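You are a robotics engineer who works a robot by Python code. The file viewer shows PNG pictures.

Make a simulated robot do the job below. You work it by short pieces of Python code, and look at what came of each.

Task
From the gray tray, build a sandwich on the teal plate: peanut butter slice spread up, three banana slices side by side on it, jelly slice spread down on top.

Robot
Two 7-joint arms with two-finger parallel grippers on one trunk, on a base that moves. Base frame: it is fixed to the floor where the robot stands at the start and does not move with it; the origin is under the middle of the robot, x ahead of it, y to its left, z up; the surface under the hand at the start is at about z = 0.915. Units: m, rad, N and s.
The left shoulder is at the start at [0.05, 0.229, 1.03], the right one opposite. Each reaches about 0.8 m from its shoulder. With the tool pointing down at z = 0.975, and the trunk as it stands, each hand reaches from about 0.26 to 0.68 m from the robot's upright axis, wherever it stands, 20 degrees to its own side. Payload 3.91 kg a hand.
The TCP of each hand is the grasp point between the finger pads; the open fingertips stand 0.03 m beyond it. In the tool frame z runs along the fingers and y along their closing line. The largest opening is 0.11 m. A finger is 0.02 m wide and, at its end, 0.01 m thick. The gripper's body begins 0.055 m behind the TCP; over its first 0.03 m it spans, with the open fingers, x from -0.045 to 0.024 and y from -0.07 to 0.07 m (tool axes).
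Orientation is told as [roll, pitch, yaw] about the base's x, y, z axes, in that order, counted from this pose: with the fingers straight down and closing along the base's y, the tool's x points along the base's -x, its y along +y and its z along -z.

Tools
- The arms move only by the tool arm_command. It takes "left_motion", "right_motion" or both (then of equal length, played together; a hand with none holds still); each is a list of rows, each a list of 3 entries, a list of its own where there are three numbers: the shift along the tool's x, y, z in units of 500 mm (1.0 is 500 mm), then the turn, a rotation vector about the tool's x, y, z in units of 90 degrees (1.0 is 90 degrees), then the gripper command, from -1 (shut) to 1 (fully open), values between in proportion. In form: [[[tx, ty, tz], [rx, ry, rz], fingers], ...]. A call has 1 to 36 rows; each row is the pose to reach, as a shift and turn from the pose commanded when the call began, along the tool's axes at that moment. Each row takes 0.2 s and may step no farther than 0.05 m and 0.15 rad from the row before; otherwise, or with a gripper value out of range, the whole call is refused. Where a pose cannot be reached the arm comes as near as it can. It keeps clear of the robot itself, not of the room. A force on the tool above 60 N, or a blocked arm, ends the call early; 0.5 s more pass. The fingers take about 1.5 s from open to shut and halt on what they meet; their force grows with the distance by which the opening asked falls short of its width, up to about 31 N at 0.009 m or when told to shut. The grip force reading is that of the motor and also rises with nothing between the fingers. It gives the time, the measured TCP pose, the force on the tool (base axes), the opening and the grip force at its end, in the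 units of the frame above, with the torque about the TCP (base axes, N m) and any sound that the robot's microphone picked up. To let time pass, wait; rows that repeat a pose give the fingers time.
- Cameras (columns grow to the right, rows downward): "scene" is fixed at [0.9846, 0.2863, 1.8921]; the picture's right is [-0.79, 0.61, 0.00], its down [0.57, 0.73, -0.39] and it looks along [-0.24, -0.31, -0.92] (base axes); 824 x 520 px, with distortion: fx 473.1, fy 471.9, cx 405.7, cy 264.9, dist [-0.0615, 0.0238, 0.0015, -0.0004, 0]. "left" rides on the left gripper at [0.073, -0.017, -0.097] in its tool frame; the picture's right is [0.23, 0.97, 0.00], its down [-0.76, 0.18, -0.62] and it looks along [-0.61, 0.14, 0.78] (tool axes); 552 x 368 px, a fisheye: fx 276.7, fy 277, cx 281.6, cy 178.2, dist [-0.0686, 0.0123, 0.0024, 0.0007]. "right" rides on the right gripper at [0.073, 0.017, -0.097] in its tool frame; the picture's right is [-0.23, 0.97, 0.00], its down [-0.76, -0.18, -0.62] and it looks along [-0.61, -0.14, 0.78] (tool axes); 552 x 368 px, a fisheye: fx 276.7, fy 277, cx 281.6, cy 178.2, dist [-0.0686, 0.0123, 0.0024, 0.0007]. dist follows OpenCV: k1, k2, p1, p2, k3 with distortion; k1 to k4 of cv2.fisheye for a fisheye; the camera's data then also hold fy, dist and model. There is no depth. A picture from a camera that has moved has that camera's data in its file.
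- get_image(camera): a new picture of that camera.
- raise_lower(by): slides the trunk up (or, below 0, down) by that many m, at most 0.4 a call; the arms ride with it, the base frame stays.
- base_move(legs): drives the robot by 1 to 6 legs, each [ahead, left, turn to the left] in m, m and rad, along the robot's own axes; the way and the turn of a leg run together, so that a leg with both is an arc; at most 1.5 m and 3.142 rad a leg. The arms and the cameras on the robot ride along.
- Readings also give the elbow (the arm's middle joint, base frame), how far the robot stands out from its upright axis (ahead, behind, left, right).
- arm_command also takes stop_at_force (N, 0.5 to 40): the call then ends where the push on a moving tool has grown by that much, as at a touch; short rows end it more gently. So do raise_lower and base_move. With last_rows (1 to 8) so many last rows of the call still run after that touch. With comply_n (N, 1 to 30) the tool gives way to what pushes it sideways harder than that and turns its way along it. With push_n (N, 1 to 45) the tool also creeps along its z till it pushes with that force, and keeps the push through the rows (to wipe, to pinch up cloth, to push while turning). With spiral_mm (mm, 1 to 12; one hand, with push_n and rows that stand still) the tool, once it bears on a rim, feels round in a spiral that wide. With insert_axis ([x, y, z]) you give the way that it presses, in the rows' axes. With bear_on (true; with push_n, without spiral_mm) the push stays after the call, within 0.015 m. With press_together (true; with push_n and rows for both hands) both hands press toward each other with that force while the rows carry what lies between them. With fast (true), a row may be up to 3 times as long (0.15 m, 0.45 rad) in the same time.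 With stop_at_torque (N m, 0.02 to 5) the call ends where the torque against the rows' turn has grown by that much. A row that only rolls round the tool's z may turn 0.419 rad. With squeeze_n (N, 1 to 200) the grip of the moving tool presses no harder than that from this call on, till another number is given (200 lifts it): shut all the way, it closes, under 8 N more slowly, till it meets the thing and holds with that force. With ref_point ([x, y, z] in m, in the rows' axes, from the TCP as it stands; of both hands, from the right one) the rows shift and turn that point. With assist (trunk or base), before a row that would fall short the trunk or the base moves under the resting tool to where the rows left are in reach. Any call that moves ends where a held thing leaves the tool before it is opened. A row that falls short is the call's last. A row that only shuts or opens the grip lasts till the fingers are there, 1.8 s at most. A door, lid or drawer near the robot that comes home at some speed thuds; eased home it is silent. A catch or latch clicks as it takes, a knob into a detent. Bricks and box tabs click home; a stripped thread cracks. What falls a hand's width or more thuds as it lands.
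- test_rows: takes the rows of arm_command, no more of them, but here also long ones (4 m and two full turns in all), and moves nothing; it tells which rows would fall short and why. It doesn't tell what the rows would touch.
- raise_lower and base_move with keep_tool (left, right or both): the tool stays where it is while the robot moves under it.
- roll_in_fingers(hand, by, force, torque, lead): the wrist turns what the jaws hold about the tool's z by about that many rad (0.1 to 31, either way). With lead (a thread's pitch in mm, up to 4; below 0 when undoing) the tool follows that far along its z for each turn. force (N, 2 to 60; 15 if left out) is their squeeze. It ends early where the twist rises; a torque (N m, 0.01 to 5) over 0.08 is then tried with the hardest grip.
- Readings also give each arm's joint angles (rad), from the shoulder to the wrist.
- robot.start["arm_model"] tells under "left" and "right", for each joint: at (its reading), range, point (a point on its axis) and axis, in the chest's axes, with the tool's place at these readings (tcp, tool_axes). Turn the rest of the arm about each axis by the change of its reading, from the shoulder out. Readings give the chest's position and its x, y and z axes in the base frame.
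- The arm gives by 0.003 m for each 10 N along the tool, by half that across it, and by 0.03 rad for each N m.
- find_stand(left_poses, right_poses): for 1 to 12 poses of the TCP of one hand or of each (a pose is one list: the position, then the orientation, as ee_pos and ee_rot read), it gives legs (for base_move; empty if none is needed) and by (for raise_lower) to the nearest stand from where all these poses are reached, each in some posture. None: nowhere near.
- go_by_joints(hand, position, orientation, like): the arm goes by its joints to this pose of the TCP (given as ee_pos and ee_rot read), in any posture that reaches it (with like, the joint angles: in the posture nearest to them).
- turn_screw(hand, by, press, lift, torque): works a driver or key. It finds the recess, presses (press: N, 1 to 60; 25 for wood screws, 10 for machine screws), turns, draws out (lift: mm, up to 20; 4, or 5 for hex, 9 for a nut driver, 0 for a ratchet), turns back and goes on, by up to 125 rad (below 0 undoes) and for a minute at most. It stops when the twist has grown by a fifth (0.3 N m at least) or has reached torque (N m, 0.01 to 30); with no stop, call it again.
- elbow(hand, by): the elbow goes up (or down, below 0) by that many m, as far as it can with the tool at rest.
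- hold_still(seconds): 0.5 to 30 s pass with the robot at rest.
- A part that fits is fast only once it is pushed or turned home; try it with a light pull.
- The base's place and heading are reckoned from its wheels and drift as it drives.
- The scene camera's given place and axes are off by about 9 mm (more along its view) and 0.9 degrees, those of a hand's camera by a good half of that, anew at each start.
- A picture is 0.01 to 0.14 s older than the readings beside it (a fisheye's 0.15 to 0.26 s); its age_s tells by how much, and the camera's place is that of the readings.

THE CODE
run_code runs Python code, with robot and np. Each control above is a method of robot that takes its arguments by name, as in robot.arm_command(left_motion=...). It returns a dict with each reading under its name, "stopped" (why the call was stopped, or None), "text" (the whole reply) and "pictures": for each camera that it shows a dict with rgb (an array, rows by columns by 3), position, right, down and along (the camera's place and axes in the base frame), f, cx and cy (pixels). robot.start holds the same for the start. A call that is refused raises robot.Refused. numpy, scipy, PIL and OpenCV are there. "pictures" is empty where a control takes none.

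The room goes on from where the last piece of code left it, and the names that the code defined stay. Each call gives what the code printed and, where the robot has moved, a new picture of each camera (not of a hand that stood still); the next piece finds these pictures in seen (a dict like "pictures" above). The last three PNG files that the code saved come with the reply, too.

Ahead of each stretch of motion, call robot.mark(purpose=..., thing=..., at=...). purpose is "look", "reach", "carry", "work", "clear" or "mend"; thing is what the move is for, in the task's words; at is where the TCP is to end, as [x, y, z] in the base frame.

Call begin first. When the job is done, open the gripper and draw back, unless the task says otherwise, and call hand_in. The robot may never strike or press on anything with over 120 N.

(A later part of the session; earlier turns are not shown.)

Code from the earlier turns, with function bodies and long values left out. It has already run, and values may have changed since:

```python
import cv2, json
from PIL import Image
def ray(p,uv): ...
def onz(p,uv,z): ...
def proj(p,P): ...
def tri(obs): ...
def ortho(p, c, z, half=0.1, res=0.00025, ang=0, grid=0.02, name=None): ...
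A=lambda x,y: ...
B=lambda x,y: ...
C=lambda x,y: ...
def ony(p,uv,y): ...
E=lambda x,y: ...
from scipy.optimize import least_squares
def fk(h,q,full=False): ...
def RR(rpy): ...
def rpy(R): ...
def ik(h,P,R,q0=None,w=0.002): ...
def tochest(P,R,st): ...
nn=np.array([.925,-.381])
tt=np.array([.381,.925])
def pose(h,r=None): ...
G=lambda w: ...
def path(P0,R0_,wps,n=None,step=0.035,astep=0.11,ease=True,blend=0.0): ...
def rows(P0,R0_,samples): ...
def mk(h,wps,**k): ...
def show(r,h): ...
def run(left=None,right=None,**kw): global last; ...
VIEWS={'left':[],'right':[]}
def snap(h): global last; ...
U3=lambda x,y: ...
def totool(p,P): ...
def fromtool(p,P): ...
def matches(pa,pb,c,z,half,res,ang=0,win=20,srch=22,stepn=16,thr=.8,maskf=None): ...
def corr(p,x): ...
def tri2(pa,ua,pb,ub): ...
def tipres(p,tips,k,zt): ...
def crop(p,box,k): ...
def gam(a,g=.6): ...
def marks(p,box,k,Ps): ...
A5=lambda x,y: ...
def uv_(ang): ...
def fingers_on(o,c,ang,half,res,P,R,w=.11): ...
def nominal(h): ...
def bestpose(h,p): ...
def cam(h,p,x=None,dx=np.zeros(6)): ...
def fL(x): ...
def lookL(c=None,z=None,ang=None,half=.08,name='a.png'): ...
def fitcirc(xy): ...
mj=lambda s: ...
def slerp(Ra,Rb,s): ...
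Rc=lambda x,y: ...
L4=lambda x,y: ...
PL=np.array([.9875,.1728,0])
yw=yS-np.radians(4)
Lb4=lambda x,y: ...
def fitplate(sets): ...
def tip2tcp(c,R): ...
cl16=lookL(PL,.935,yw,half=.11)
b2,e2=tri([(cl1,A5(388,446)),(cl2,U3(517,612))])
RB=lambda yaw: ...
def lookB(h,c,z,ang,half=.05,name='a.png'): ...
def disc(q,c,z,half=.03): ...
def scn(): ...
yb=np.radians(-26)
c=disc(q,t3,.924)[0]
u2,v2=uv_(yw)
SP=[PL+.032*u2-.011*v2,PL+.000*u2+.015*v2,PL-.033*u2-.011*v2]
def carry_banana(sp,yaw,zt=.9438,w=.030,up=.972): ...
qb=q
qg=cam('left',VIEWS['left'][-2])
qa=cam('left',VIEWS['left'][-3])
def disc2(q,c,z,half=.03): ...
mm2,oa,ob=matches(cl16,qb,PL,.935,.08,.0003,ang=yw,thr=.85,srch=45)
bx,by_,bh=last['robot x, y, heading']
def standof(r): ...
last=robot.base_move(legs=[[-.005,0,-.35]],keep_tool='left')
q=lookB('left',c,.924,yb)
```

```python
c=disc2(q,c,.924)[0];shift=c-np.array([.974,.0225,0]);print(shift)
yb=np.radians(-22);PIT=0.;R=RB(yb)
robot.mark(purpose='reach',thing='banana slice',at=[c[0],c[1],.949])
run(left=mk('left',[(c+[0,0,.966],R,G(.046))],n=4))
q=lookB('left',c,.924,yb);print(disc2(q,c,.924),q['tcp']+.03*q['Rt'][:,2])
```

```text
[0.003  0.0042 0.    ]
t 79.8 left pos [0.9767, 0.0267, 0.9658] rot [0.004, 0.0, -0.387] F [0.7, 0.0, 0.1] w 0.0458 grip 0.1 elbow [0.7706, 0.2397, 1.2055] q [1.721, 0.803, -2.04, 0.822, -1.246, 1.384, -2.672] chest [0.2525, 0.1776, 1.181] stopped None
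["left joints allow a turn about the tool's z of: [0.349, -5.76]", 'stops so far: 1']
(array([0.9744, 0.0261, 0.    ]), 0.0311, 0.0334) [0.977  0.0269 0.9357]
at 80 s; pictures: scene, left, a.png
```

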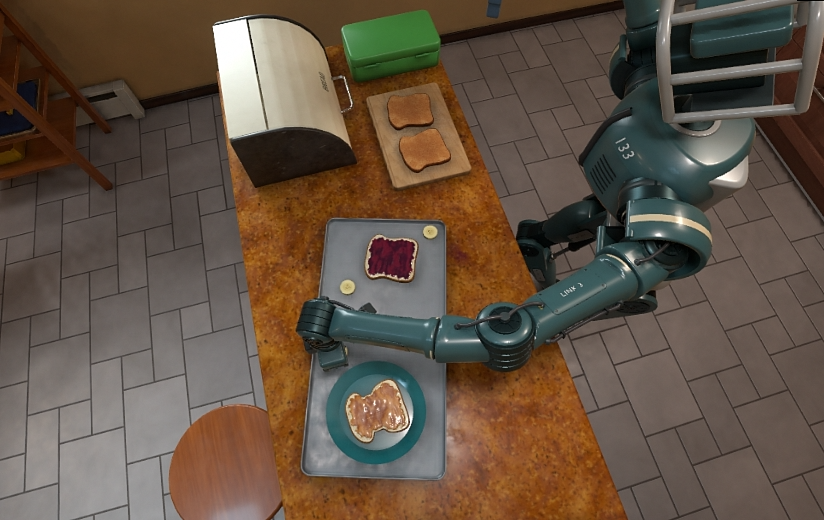

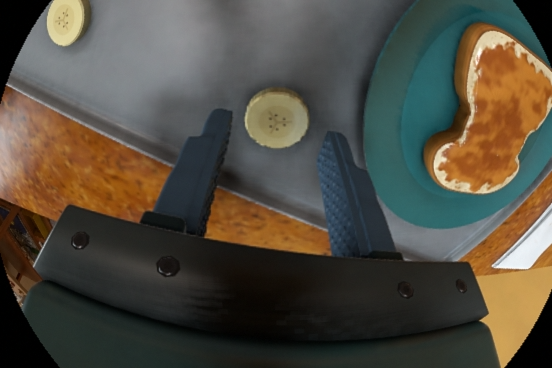

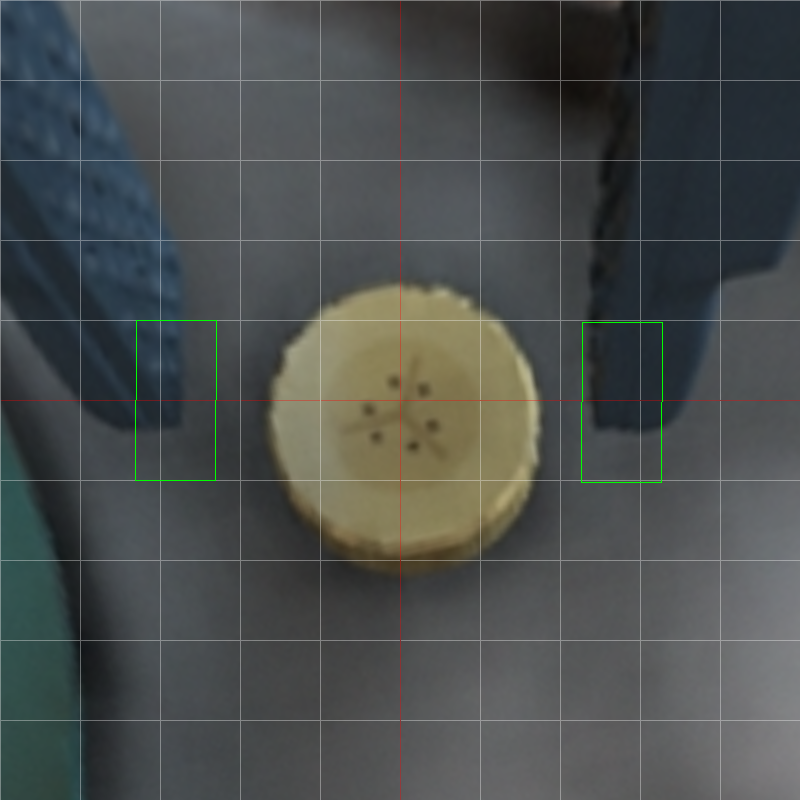

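```python
c=disc2(q,c,.924)[0]+[.0004,0,0]
def touch(h,c,R,w,zs):
    P0,Ra=pose(h)
    return run(**{h:rows(P0,Ra,[(np.array([c[0],c[1],z]),R,G(w)) for z in zs])},stop_at_force=3)
touch('left',c,R,.046,[.961,.956,.952,.950,.9485,.947,.9455,.944,.9425,.941])
P0,Ra=pose('left');zT=P0[2]
run(left=rows(P0,Ra,[(P0-[0,0,.0003],Ra,G(.0305))]),squeeze_n=2.5)
q=lookB('left',c,.924,yb);print(disc2(q,c,.924),q['tcp']+.03*q['Rt'][:,2])
```

```text
t 81.8 left pos [0.975, 0.0258, 0.949] rot [0.002, -0.001, -0.379] F [-0.1, -0.1, -0.4] w 0.0458 grip 0.0 elbow [0.7698, 0.2372, 1.1982] q [1.688, 0.803, -2.037, 0.831, -1.25, 1.351, -2.653] chest [0.2523, 0.1778, 1.181] stopped stopped in row 7 (left hand): the force on the tool changed by as much as was asked; the commanded pose now lies on the row's line, as far along as the tool got
["left joints allow a turn about the tool's z of: [0.349, -5.76]", 'stops so far: 1', "stopped in row 7 (left hand): the force on the tool changed by as much as was asked; the commanded pose now lies on the row's line, as far along as the tool got"]
t 82.9 left pos [0.9747, 0.0255, 0.949] rot [0.0, -0.001, -0.379] F [-0.3, -0.5, -0.1] w 0.0325 grip 5.5 elbow [0.7688, 0.2369, 1.199] q [1.689, 0.803, -2.035, 0.834, -1.25, 1.349, -2.653] chest [0.2523, 0.1778, 1.181] stopped None
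["left joints allow a turn about the tool's z of: [0.349, -5.76]", 'stops so far: 1']
(array([0.9746, 0.0245, 0.    ]), 0.0254, 0.0363) [0.9739 0.0258 0.9191]
at 83 s; pictures: scene, left, a.png
```

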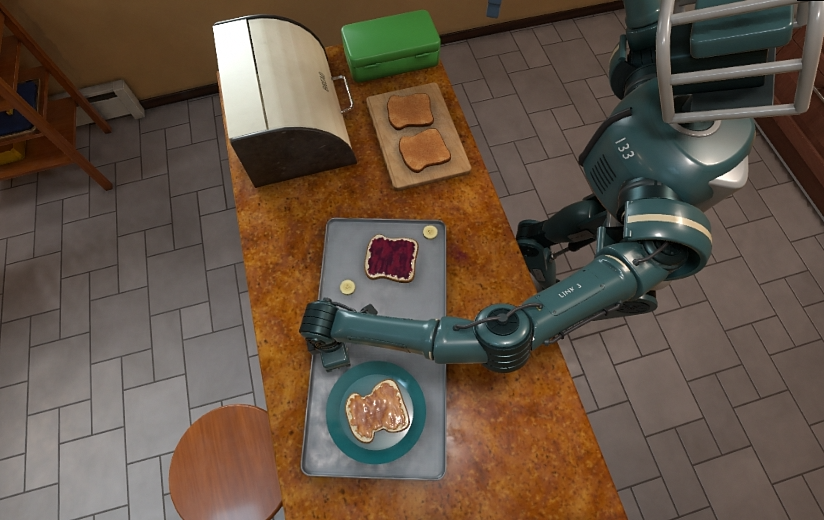

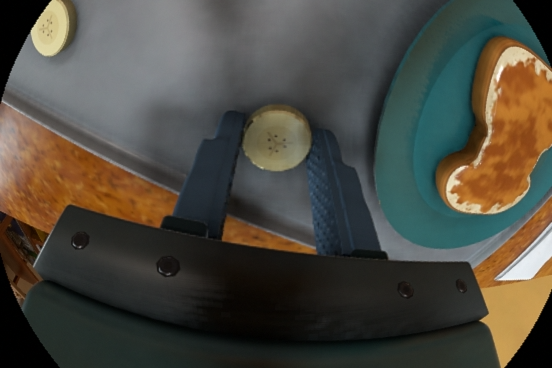

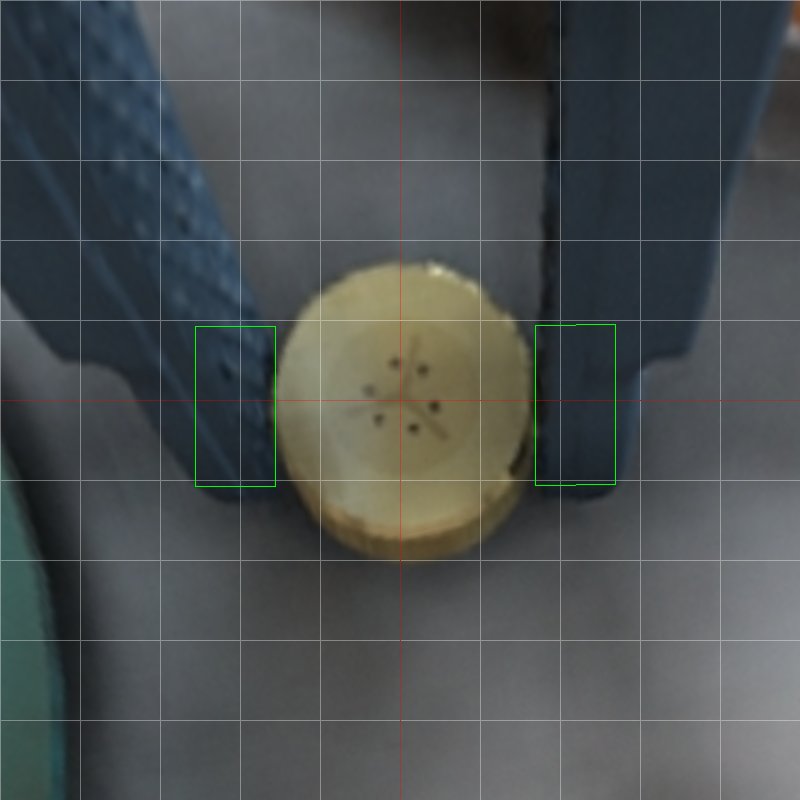

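```python
PL=PL+shift;SP=[s_+shift for s_ in SP];print(PL,SP)
def carry_banana(sp,yaw,w=.0305,zend=.9695,zup=.982,N=None):
    P0,Ra=pose('left');R=RR([0,0,yaw]);T=np.array([sp[0],sp[1],zend])
    robot.mark(purpose='carry',thing='banana slice',at=[float(x) for x in T])
    D=np.linalg.norm((T-P0)[:2]);N=N or int(np.ceil(D*1.65/.046))+1
    sm=[(P0+[0,0,.008],Ra,G(w))]
    for i in range(1,N+1):
        t=i/N;s=.5-.5*np.cos(np.pi*t);P=P0+(T-P0)*s
        P[2]=[P0[2]+.021,zup-.002][i-1] if i<3 else zup
        if i==N-1:P[2]=zup-.002
        if i==N:P[2]=zend+.004
        sm.append((P,slerp(Ra,R,s),G(w)))
    sm.append((T,R,G(w)))
    m=rows(P0,Ra,sm);t=robot.test_rows(left_motion=m)['text']
    if 'every row' not in t: print(t);return
    return run(left=m)
carry_banana(SP[0],yw)
q=lookB('left',PL+.01*u2,.934,yw,half=.07);print(q['tcp']+.03*q['Rt'][:,2],SP[0])
```

```text
[0.9905 0.177  0.    ] [array([1.0182, 0.1576, 0.    ]), array([0.9946, 0.1914, 0.    ]), array([0.9557, 0.1755, 0.    ])]
t 84.2 left pos [0.9843, 0.058, 0.9804] rot [0.001, -0.005, -0.355] F [0.0, -0.3, 0.2] w 0.0306 grip 1.2 elbow [0.7713, 0.2668, 1.2093] q [1.758, 0.895, -2.019, 0.887, -1.29, 1.41, -2.662] chest [0.2522, 0.1763, 1.181] stopped stopped in row 5 (left hand): the held thing left the tool; the commanded pose is now the measured one
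["left joints allow a turn about the tool's z of: [0.349, -5.76]", 'stops so far: 1', 'stopped in row 5 (left hand): the held thing left the tool; the commanded pose is now the measured one']
[0.9852 0.059  0.9496] [1.0182 0.1576 0.    ]
at 84 s; pictures: scene, left, a.png
```

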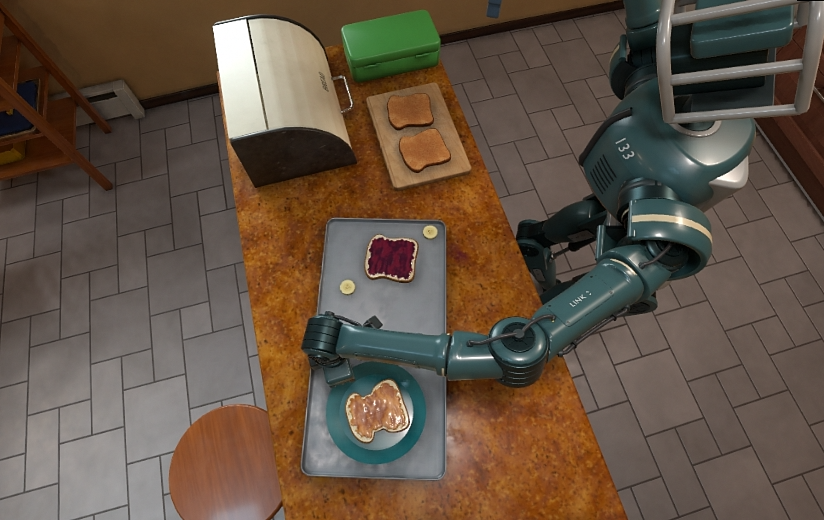

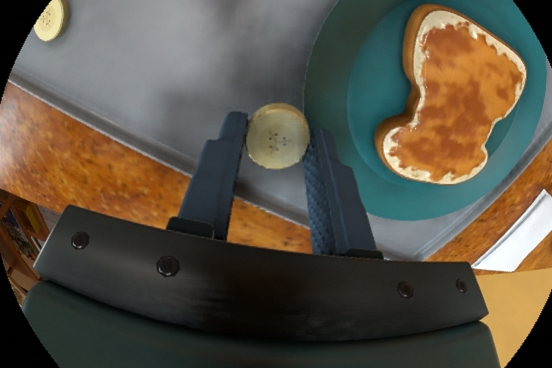

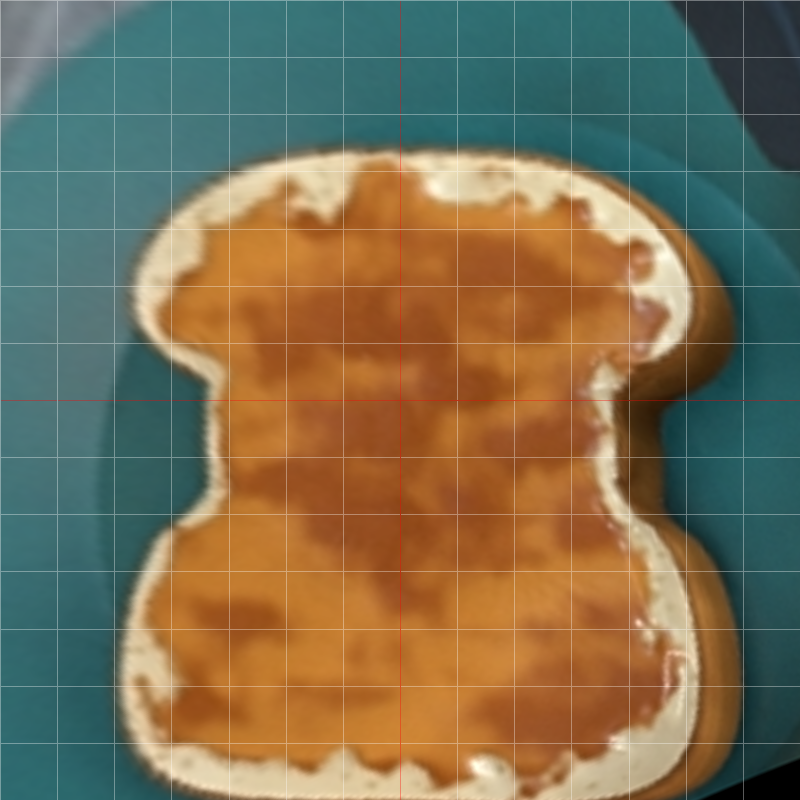

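```python
P0,Ra=pose('left');R=RR([0,0,yw]);T=np.r_[SP[0][:2],.969]
sm=[]
for s,z in [(.2,.980),(.55,.980),(.87,.978),(1,.972),(1,.969)]:
    P=P0+(T-P0)*s;P[2]=z;sm.append((P,slerp(Ra,R,s),G(.0305)))
run(left=rows(P0,Ra,sm))
q=lookB('left',PL+.01*u2,.94,yw,half=.07);print(q['tcp']+.03*q['Rt'][:,2],SP[0])
```

```text
t 86.1 left pos [1.0185, 0.1583, 0.9681] rot [-0.002, 0.0, -0.277] F [0.4, -1.8, 1.3] w 0.0303 grip 1.9 elbow [0.7679, 0.3215, 1.2011] q [1.745, 1.072, -2.012, 0.859, -1.314, 1.41, -2.779] chest [0.2527, 0.1775, 1.1808] stopped None
["left joints allow a turn about the tool's z of: [0.175, -5.76]", 'stops so far: 1']
[1.0183 0.1584 0.9382] [1.0182 0.1576 0.    ]
at 86 s; pictures: scene, left, a.png
```

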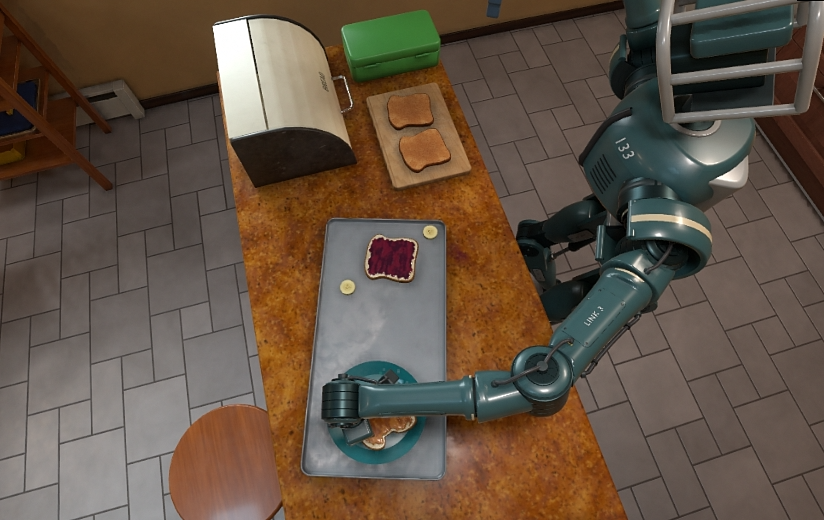

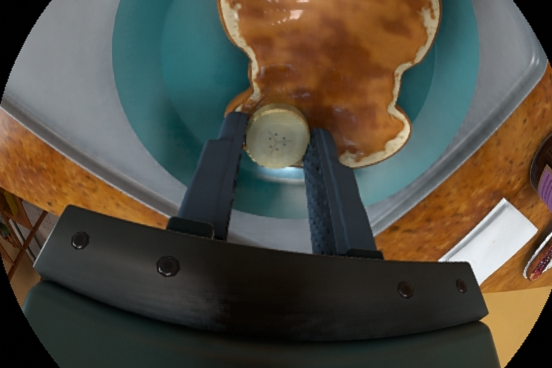

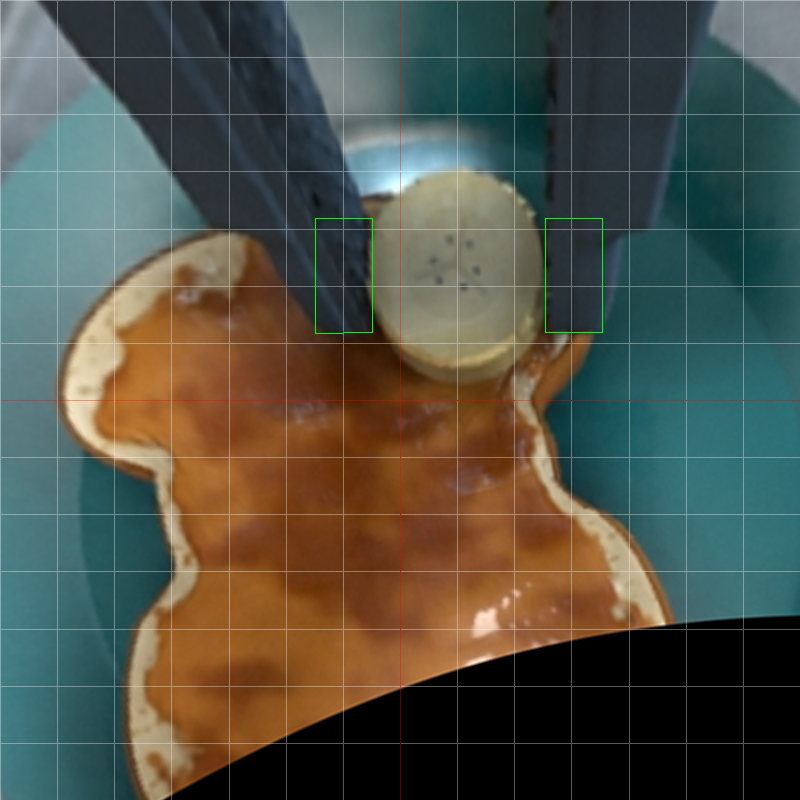

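```python
P0,Ra=pose('left')
t2=np.array([b2[0],b2[1],0])+shift;yb=np.radians(-35);R=RR([0,0,yb])
robot.mark(purpose='clear',thing='banana slice',at=[float(P0[0]),float(P0[1]),1.0])
run(left=rows(P0,Ra,[(P0,Ra,G(.040)),(P0+[0,0,.003],Ra,G(.046)),(P0+[0,0,.015],Ra,G(.046)),(P0+[-.012,0,.034],Ra,G(.046))]))
qP=lookB('left',PL,.935,yw,half=.08,name='b.png')
```

```text
t 87.9 left pos [1.008, 0.1583, 1.0015] rot [-0.002, 0.002, -0.277] F [-0.7, -0.3, 0.5] w 0.0453 grip 0.1 elbow [0.7643, 0.3337, 1.2105] q [1.841, 1.117, -2.004, 0.96, -1.365, 1.485, -2.719] chest [0.2532, 0.1774, 1.1807] stopped None
["left joints allow a turn about the tool's z of: [0.175, -5.76]", 'stops so far: 1']
at 88 s; pictures: scene, left, b.png
```

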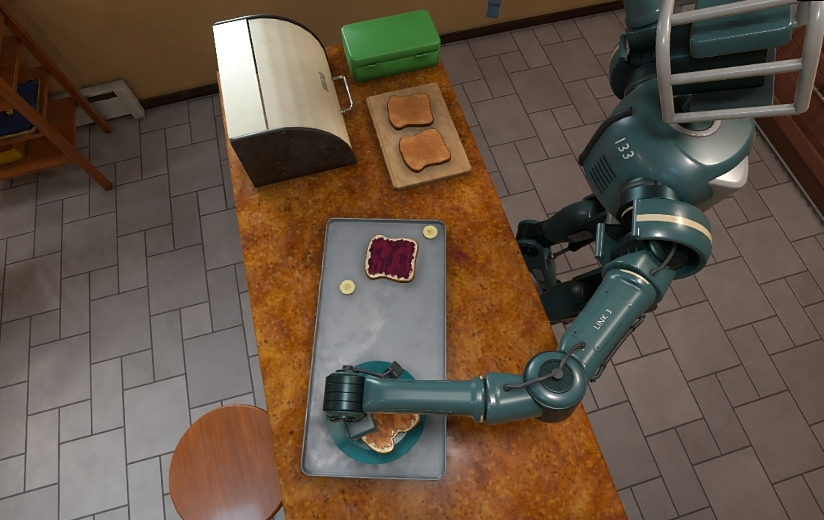

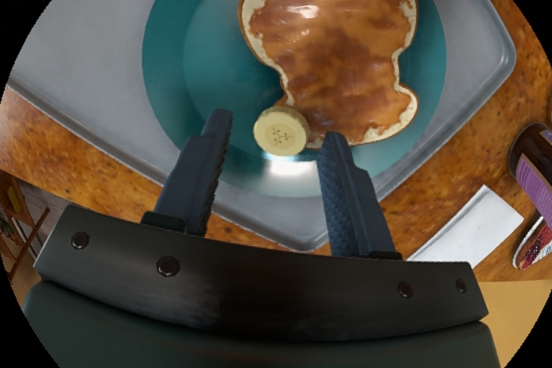

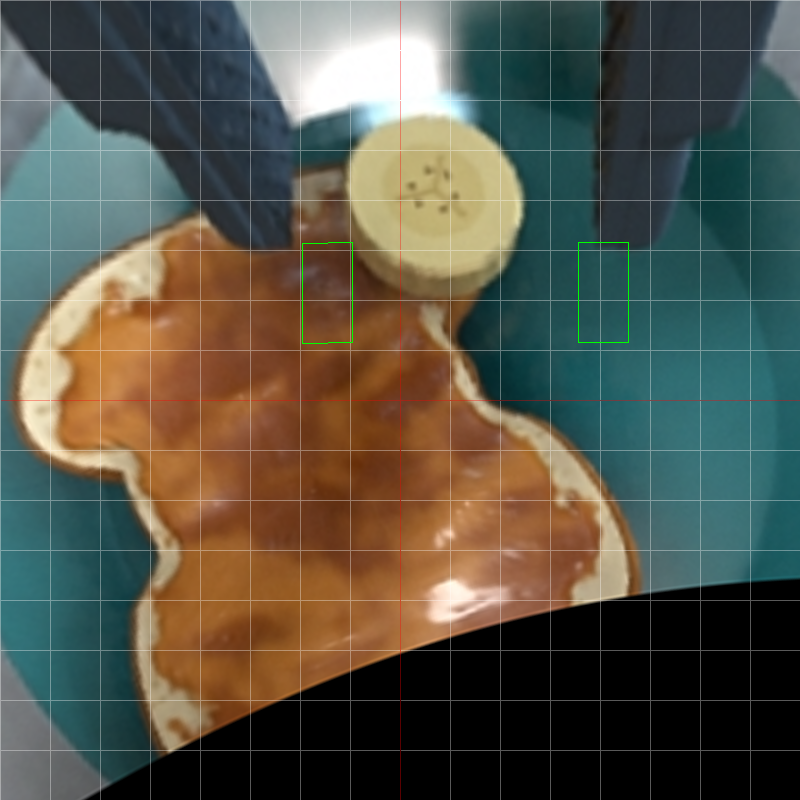

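```python
def px2w(c,ang,res,n2,x,y):
    u,v=uv_(ang);return np.array([c[0],c[1],0])+(n2-y)*res*u+(n2-x)*res*v
g=px2w(PL,yw,.0002,400,304.5,443.5);yg=yw+np.radians(24);R=RR([0,0,yg])
robot.mark(purpose='mend',thing='peanut butter slice',at=[g[0],g[1],.957])
run(left=mk('left',[(g+[0,0,.992],R,G(.092))],step=.025))
qP2=lookB('left',g,.935,yg,half=.08)
mm2,oa,ob=matches(qP,qP2,g,.935,.08,.0003,ang=yg,thr=.9,srch=25)
for ua,ub_,s_ in mm2[:16]: print(tri([(qP,ua),(qP2,ub_)]))
```

```text
t 89.6 left pos [0.9867, 0.1994, 0.9919] rot [-0.002, -0.004, 0.138] F [0.0, 0.2, -0.6] w 0.092 grip 0.1 elbow [0.7528, 0.3865, 1.2059] q [1.932, 1.285, -2.07, 1.171, -1.422, 1.47, -2.258] chest [0.253, 0.1775, 1.1809] stopped None
["left joints allow a turn about the tool's z of: [0.698, -5.236]", 'stops so far: 1']
(array([1.017 , 0.2384, 0.9393]), [array([1.4, 0.7]), array([-1.1, -1.1])])
(array([1.0226, 0.2184, 0.9386]), [array([1.5, 0.8]), array([-1.2, -1.2])])
(array([0.9912, 0.2348, 0.9379]), [array([1.6, 0.8]), array([-1.3, -1.3])])
(array([0.9623, 0.1521, 0.9345]), [array([1.5, 0.7]), array([-1.1, -1.2])])
(array([0.9673, 0.2344, 0.9384]), [array([1.6, 0.8]), array([-1.3, -1.4])])
(array([1.0251, 0.1642, 0.9462]), [array([1.5, 0.7]), array([-1.2, -1.2])])
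(array([1.0269, 0.2259, 0.9387]), [array([1.5, 0.8]), array([-1.2, -1.2])])
(array([0.9876, 0.1633, 0.935 ]), [array([1.5, 0.7]), array([-1.1, -1.2])])
(array([1.0192, 0.1597, 0.9458]), [array([1.6, 0.7]), array([-1.2, -1.2])])
(array([0.9757, 0.229 , 0.9378]), [array([1.7, 0.8]), array([-1.3, -1.4])])
(array([1.0324, 0.2154, 0.9384]), [array([1.5, 0.8]), array([-1.2, -1.2])])
(array([0.9936, 0.1649, 0.9356]), [array([1.6, 0.8]), array([-1.2, -1.2])])
(array([1.0206, 0.2234, 0.9388]), [array([1.5, 0.8]), array([-1.2, -1.2])])
(array([0.9599, 0.1462, 0.9337]), [array([1.5, 0.7]), array([-1.1, -1.2])])
(array([0.9477, 0.236 , 0.9387]), [array([1.6, 0.8]), array([-1.3, -1.4])])
(array([1.0164, 0.1503, 0.9247]), [array([1.9, 0.8]), array([-1.4, -1.4])])
at 90 s; pictures: scene, left, a.png
```

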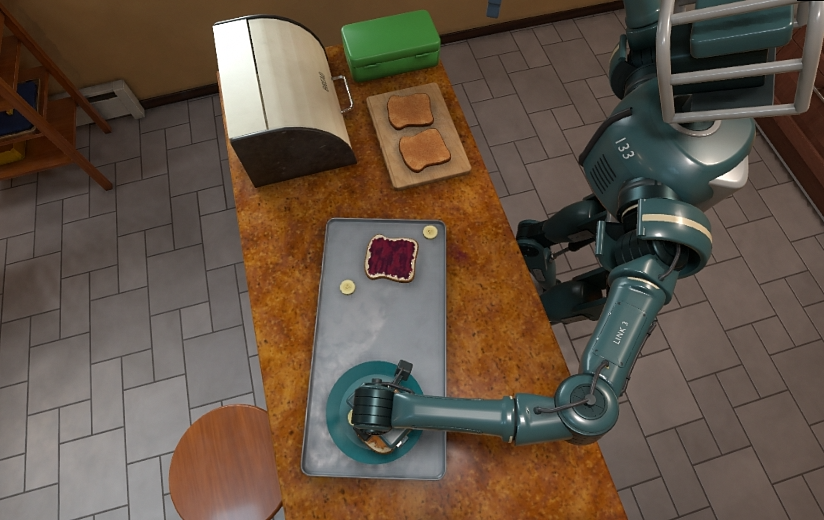

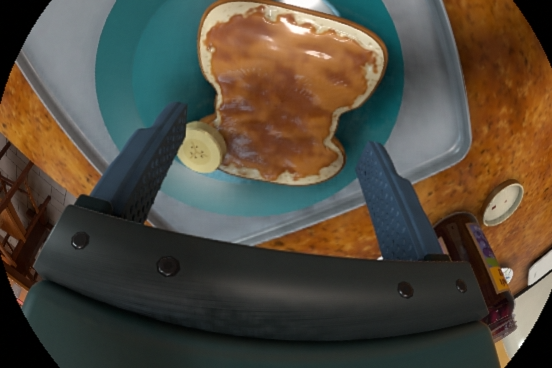

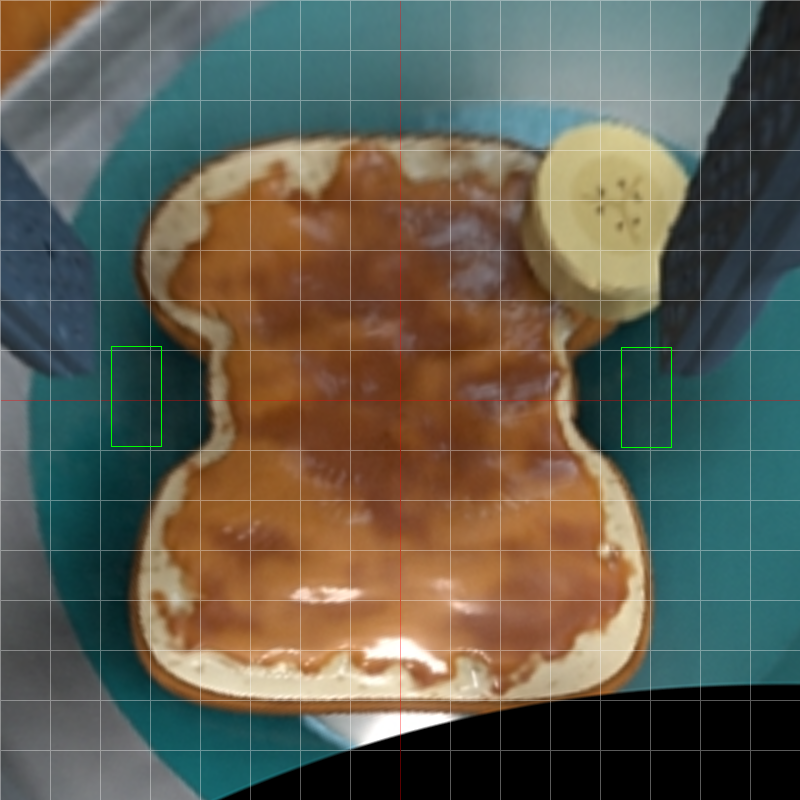

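```python
def rimfit(q,c,z=.9285):
    # teal mask outline -> circle
    res=.0005;half=.13;o=ortho(q,c,z,half=half,res=res,ang=0,grid=0).astype(int)
    teal=((o[...,1]-o[...,0])>18)&((o[...,2]-o[...,0])>15)&(abs(o[...,1]-o[...,2])<14)
    gray=(abs(o[...,1]-o[...,0])<12)&(o.sum(2)>200)
    pts=[];n=o.shape[0]
    for a in np.arange(0,6.283,.05):
        rs=np.arange(.088,.116,res);ii=((half-rs*np.cos(a))/res).round().astype(int);jj=((half-rs*np.sin(a))/res).round().astype(int)
        t=teal[ii,jj];k=np.where(t)[0]
        if len(k)>5 and k[-1]<len(rs)-6 and gray[ii[k[-1]+4],jj[k[-1]+4]]: pts.append([c[0]+rs[k[-1]]*np.cos(a),c[1]+rs[k[-1]]*np.sin(a)])
    pts=np.array(pts);s=least_squares(lambda x:np.linalg.norm(pts-x[:2],axis=1)-x[2],[c[0],c[1],.1],loss='soft_l1',f_scale=.0007);return s.x,len(pts)
print(rimfit(qP,PL),rimfit(qP2,PL),PL)
```

```text
(array([0.9871, 0.1723, 0.1017]), 57) (array([0.9895, 0.1739, 0.1026]), 70) [0.9905 0.177  0.    ]
at 90 s; pictures: none, as the robot has not moved
```

```python
PL=np.array([.9885,.1733,0])
c0=px2w(g,yg,.0002,400,393,388);yF=np.radians(42);uF,vF=uv_(yF)
c1=PL+.0065*uF;R1=RR([0,0,yg]);R2=RR([0,0,yF])
P0,Ra=pose('left')
sm=[(c0+[0,0,z],R1,G(.090)) for z in (.986,.975,.965,.960)]
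sm+=[(sm[-1][0],R1,G(.066))]
for s in (.06,.2,.4,.6,.8,.94,1):
    sm.append((c0+(c1-c0)*s+[0,0,.960-.002*s],slerp(R1,R2,s),G(.066)))
m=rows(P0,Ra,sm);print(len(m),robot.test_rows(left_motion=m)['text'])
run(left=m,squeeze_n=8)
qP3=lookB('left',PL,.935,yF,half=.11);print(rimfit(qP3,PL))
```

```text
12 every row is in reach
t 94.5 left pos [0.992, 0.1759, 0.9585] rot [0.002, 0.004, 0.731] F [-0.9, 0.6, 1.8] w 0.0661 grip 0.5 elbow [0.7613, 0.3614, 1.2063] q [1.854, 1.192, -2.129, 1.086, -1.335, 1.365, -1.679] chest [0.2526, 0.1784, 1.1789] stopped None
["left joints allow a turn about the tool's z of: [1.222, -4.712]", 'stops so far: 1']
(array([0.9853, 0.1758, 0.1036]), 57)
at 94 s; pictures: scene, left, a.png
```

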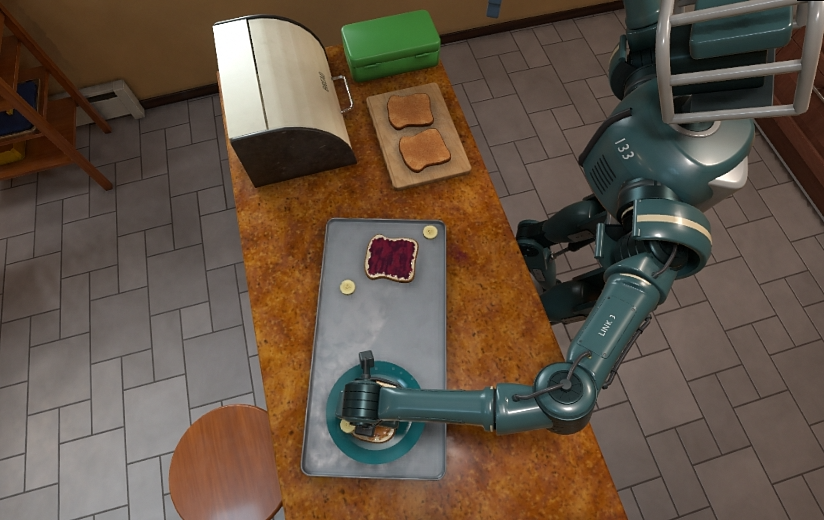

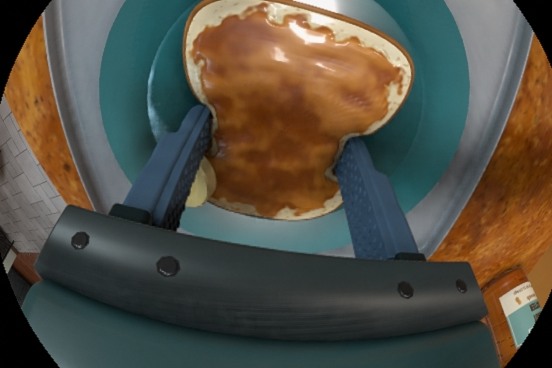

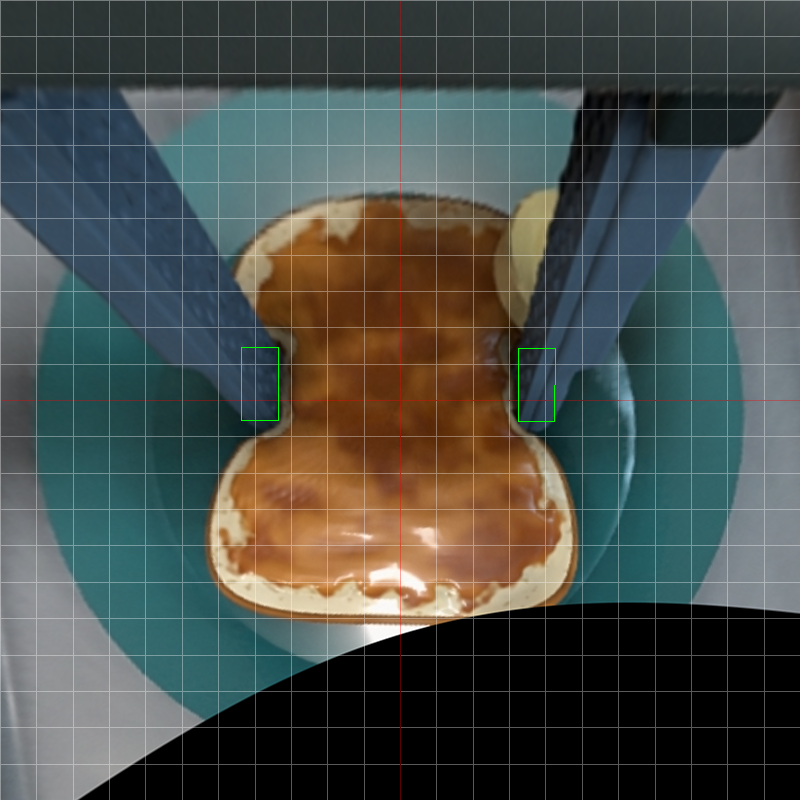

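```python
P0,Ra=pose('left');R=RR([0,0,yF])
cb=np.array([P0[0],P0[1],0])+.028*uF-.0416*vF
robot.mark(purpose='mend',thing='banana slice',at=[cb[0],cb[1],.97])
sm=[(P0,Ra,G(.084))]+[(P0+[0,0,dz],Ra,G(.084)) for dz in(.008,.022)]
sm+=[(P0+[0,0,.034]+(cb-P0*[1,1,0])*s,R,G(w)) for s,w in((.1,.07),(.5,.055),(.88,.048),(1,.048))]
run(left=rows(P0,Ra,sm))
q=lookB('left',cb,.946,yF);print(disc2(q,cb,.946),cb,q['tcp']+.03*q['Rt'][:,2])
```

```text
t 96.6 left pos [1.0409, 0.1649, 0.9908] rot [0.007, -0.005, 0.731] F [-0.1, -0.6, 0.6] w 0.066 grip 0.1 elbow [0.772, 0.2914, 1.2066] q [1.765, 0.977, -2.061, 0.639, -1.248, 1.471, -1.899] chest [0.2527, 0.1784, 1.1788] stopped None
["left joints allow a turn about the tool's z of: [1.047, -4.887]", 'stops so far: 1']
(array([1.044, 0.16 , 0.   ]), 0.029, 0.035) [1.0406 0.1637 0.    ] [1.0416 0.1652 0.9609]
at 97 s; pictures: scene, left, a.png
```

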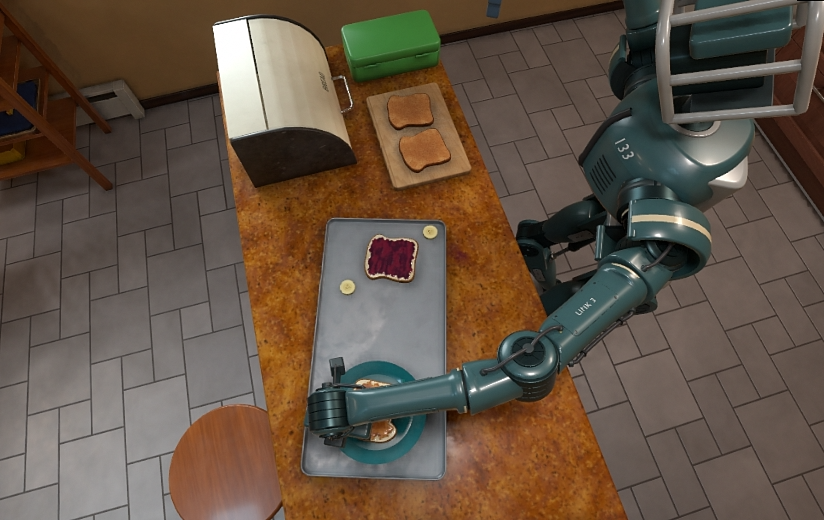

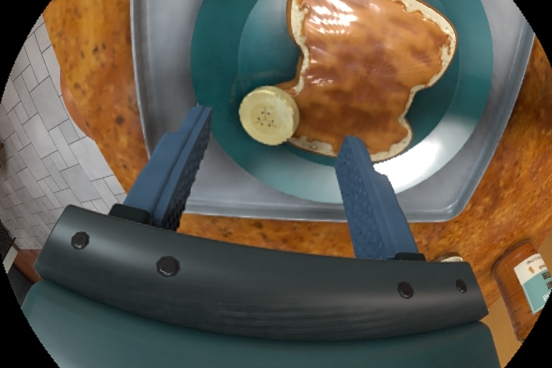

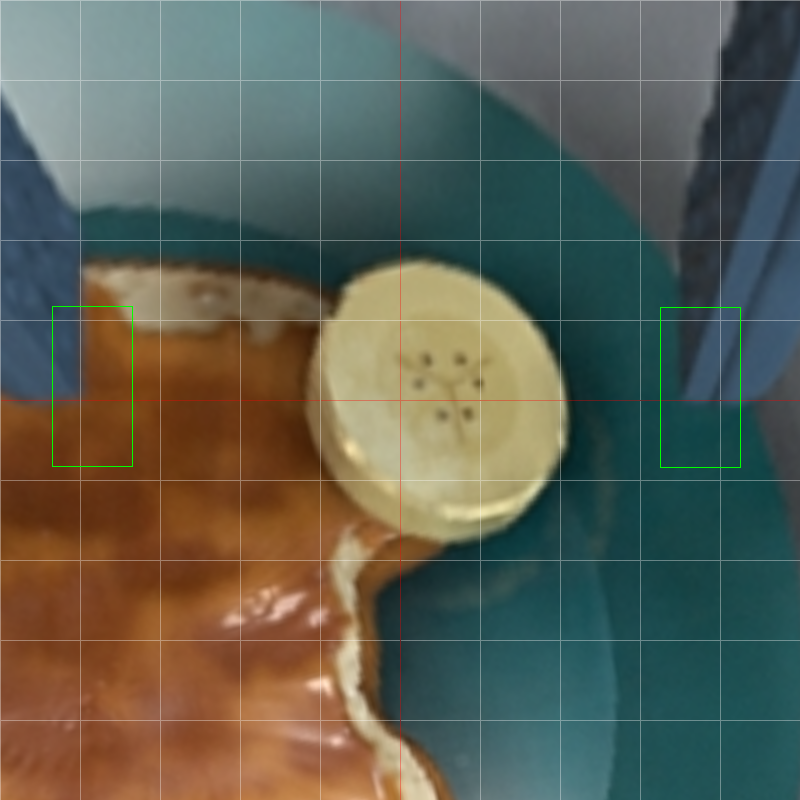

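```python
PC=cb+(-.027-.007)*uF+.0415*vF;print('bread centre',PC,PL)
SP=[PC+.034*uF+.008*vF,PC-.010*vF,PC-.034*uF+.008*vF]
cb2=px2w(cb,yF,.000125,400,437,396)
y2=yF+np.pi/2;R=RR([0,0,y2])
m=mk('left',[(cb2-.002*vF+[0,0,.988],R,G(.048))],astep=.14)
P0,Ra=pose('left')
N=6;sm=[(P0+(cb2-.002*vF+[0,0,.988]-P0)*s,slerp(Ra,R,s),G(.048)) for s in np.cumsum([.4,1,1,1,1,1,1,1,1,1,1,.8,.4])/11.6]
m=rows(P0,Ra,sm);print(robot.test_rows(left_motion=m)['text'])
run(left=m,squeeze_n=200)
q1=q;q=lookB('left',cb2,.944,yF);print(disc2(q,cb2,.944),cb2,q['tcp']+.03*q['Rt'][:,2])
```

```text
bread centre [0.9876 0.1718 0.    ] [0.9885 0.1733 0.    ]
every row is in reach
t 100.3 left pos [1.0463, 0.1577, 0.9889] rot [0.003, -0.001, 2.308] F [-0.1, 0.1, 0.1] w 0.0478 grip 0.0 elbow [0.7693, 0.2784, 1.2058] q [1.751, 0.93, -2.115, 0.564, -1.171, 1.454, -0.36] chest [0.2515, 0.1777, 1.1819] stopped None
["left joints allow a turn about the tool's z of: [2.618, -3.316]", 'stops so far: 1']
(array([1.044 , 0.1604, 0.    ]), 0.0328, 0.037) [1.0441 0.1606 0.    ] [1.0462 0.1585 0.9592]
at 100 s; pictures: scene, left, a.png
```

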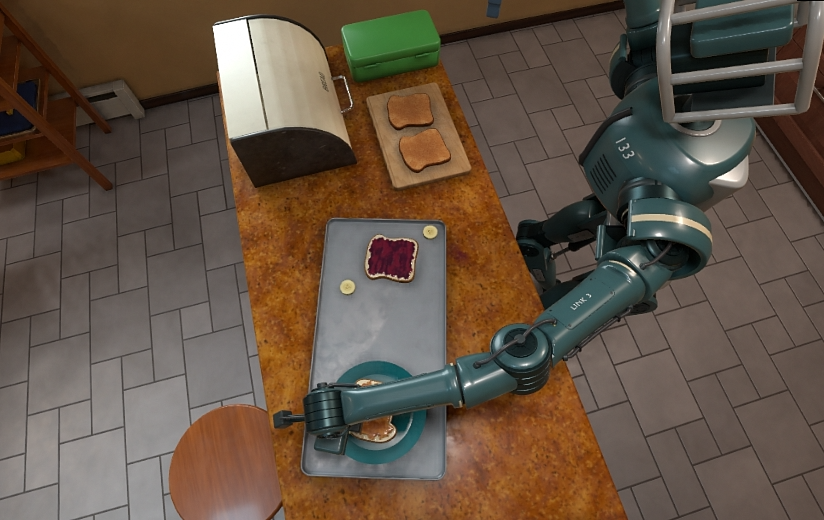

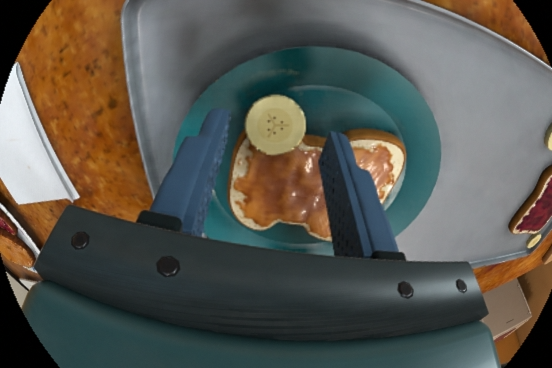

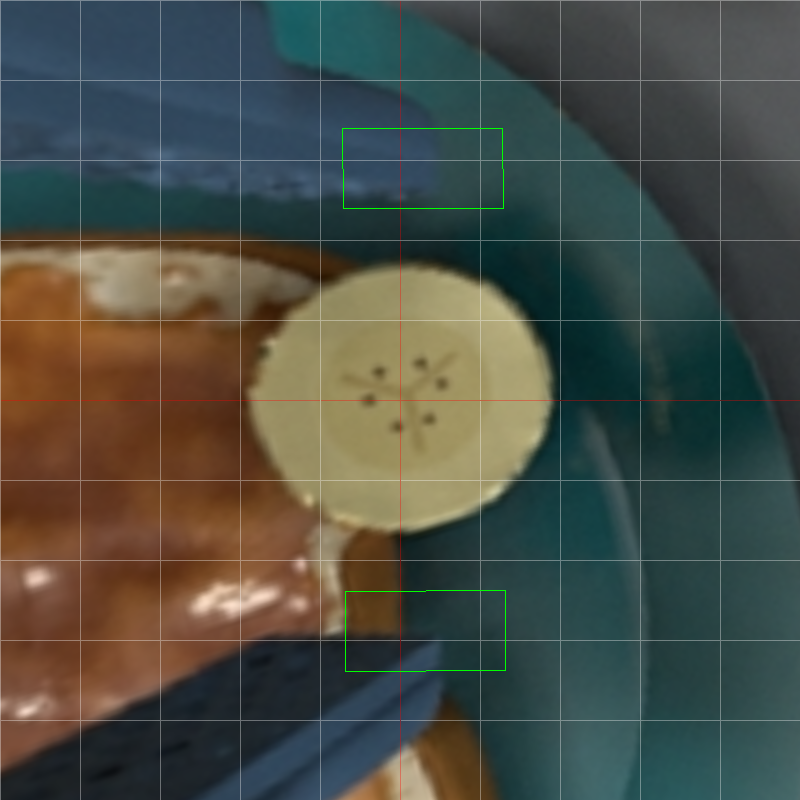

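```python
X,e=tri([(q1,proj(q1,px2w(cb,yF,.000125,400,450,383)+[0,0,.946])[0]),(q,proj(q,px2w(cb2,yF,.000125,400,407,393)+[0,0,.944])[0])]);print(X,e)
cg=np.array([X[0],X[1],0])+.0005*vF
zg=X[2]+.004-.0105+.03-.001;print(zg)
P0,Ra=pose('left')
sm=[(cg+[0,0,z],R,G(.048)) for z in(.983,.973,zg+.002,zg)]+[(cg+[0,0,zg],R,G(.0305))]
run(left=rows(P0,Ra,sm),squeeze_n=2.5)
q=lookB('left',cb2,.944,yF);print(q['tcp']+.03*q['Rt'][:,2])
```

```text
[1.0463 0.1601 0.9463] [array([-0.3, -0.4]), array([-0.4,  0.3])]
0.9688335576044955
t 103.0 left pos [1.046, 0.162, 0.9692] rot [-0.001, 0.006, 2.307] F [-0.7, 1.1, 0.1] w 0.0327 grip 2.5 elbow [0.7728, 0.2823, 1.1983] q [1.709, 0.944, -2.107, 0.579, -1.166, 1.408, -0.361] chest [0.2515, 0.1777, 1.1819] stopped None
["left joints allow a turn about the tool's z of: [2.618, -3.316]", 'stops so far: 1']
[1.0462 0.1623 0.9393]
at 103 s; pictures: scene, left, a.png
```

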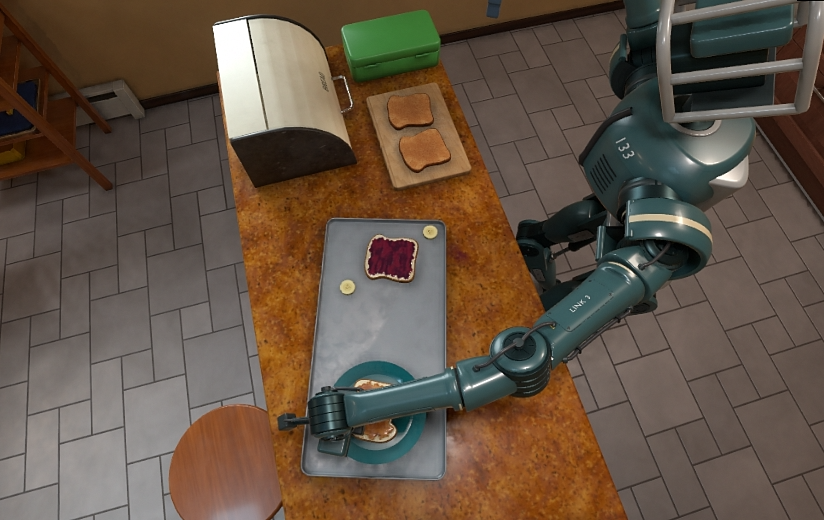

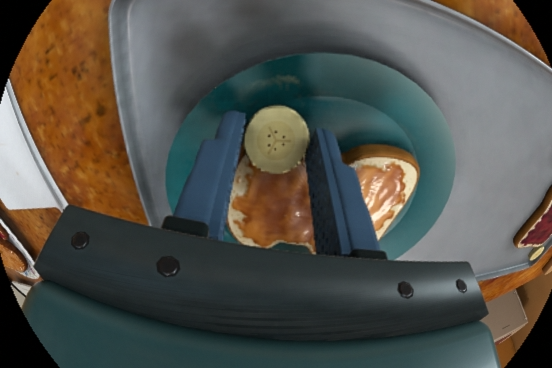

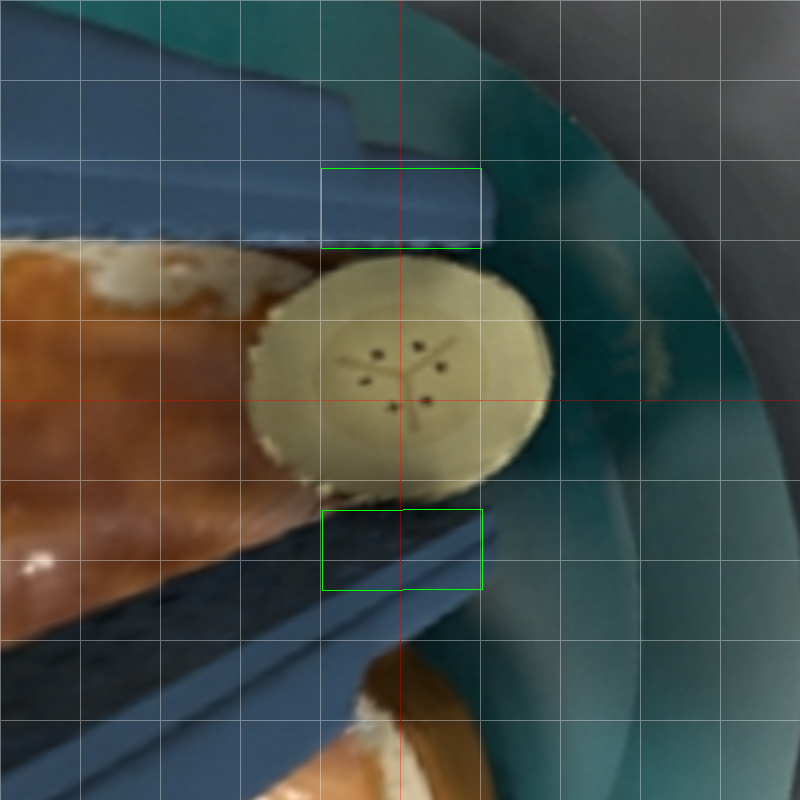

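```python
P0,Ra=pose('left');c0=P0+.03*Ra[:,2];R2=RR([0,np.radians(12),y2])
robot.mark(purpose='carry',thing='banana slice',at=[float(x) for x in tip2tcp(SP[0]+[0,0,.9455],R2)])
sm=[]
for s,z in [(0,.945),(.03,.955),(.25,.960),(.6,.960),(.9,.959),(1,.955),(1,.949),(1,.9455)]:
    Rk=slerp(Ra,R2,s);cc=c0+(SP[0]-c0)*s;cc[2]=z;sm.append((tip2tcp(cc,Rk),Rk,G(.0305)))
run(left=rows(P0,Ra,sm))
q=lookB('left',PC,.935,yF,half=.07);print(q['tcp']+.03*q['Rt'][:,2],SP[0])
```

```text
t 104.3 left pos [1.0379, 0.1705, 0.988] rot [-0.006, 0.046, 2.305] F [0.4, -0.2, -0.1] w 0.0304 grip 0.0 elbow [0.7657, 0.3218, 1.2131] q [1.827, 1.058, -2.124, 0.785, -1.241, 1.389, -0.274] chest [0.2521, 0.1781, 1.1802] stopped stopped in row 5 (left hand): the held thing left the tool; the commanded pose is now the measured one
["left joints allow a turn about the tool's z of: [2.618, -3.316]", 'stops so far: 1', 'stopped in row 5 (left hand): the held thing left the tool; the commanded pose is now the measured one']
[1.0388 0.1704 0.9582] [1.0075 0.2005 0.    ]
at 104 s; pictures: scene, left, a.png
```

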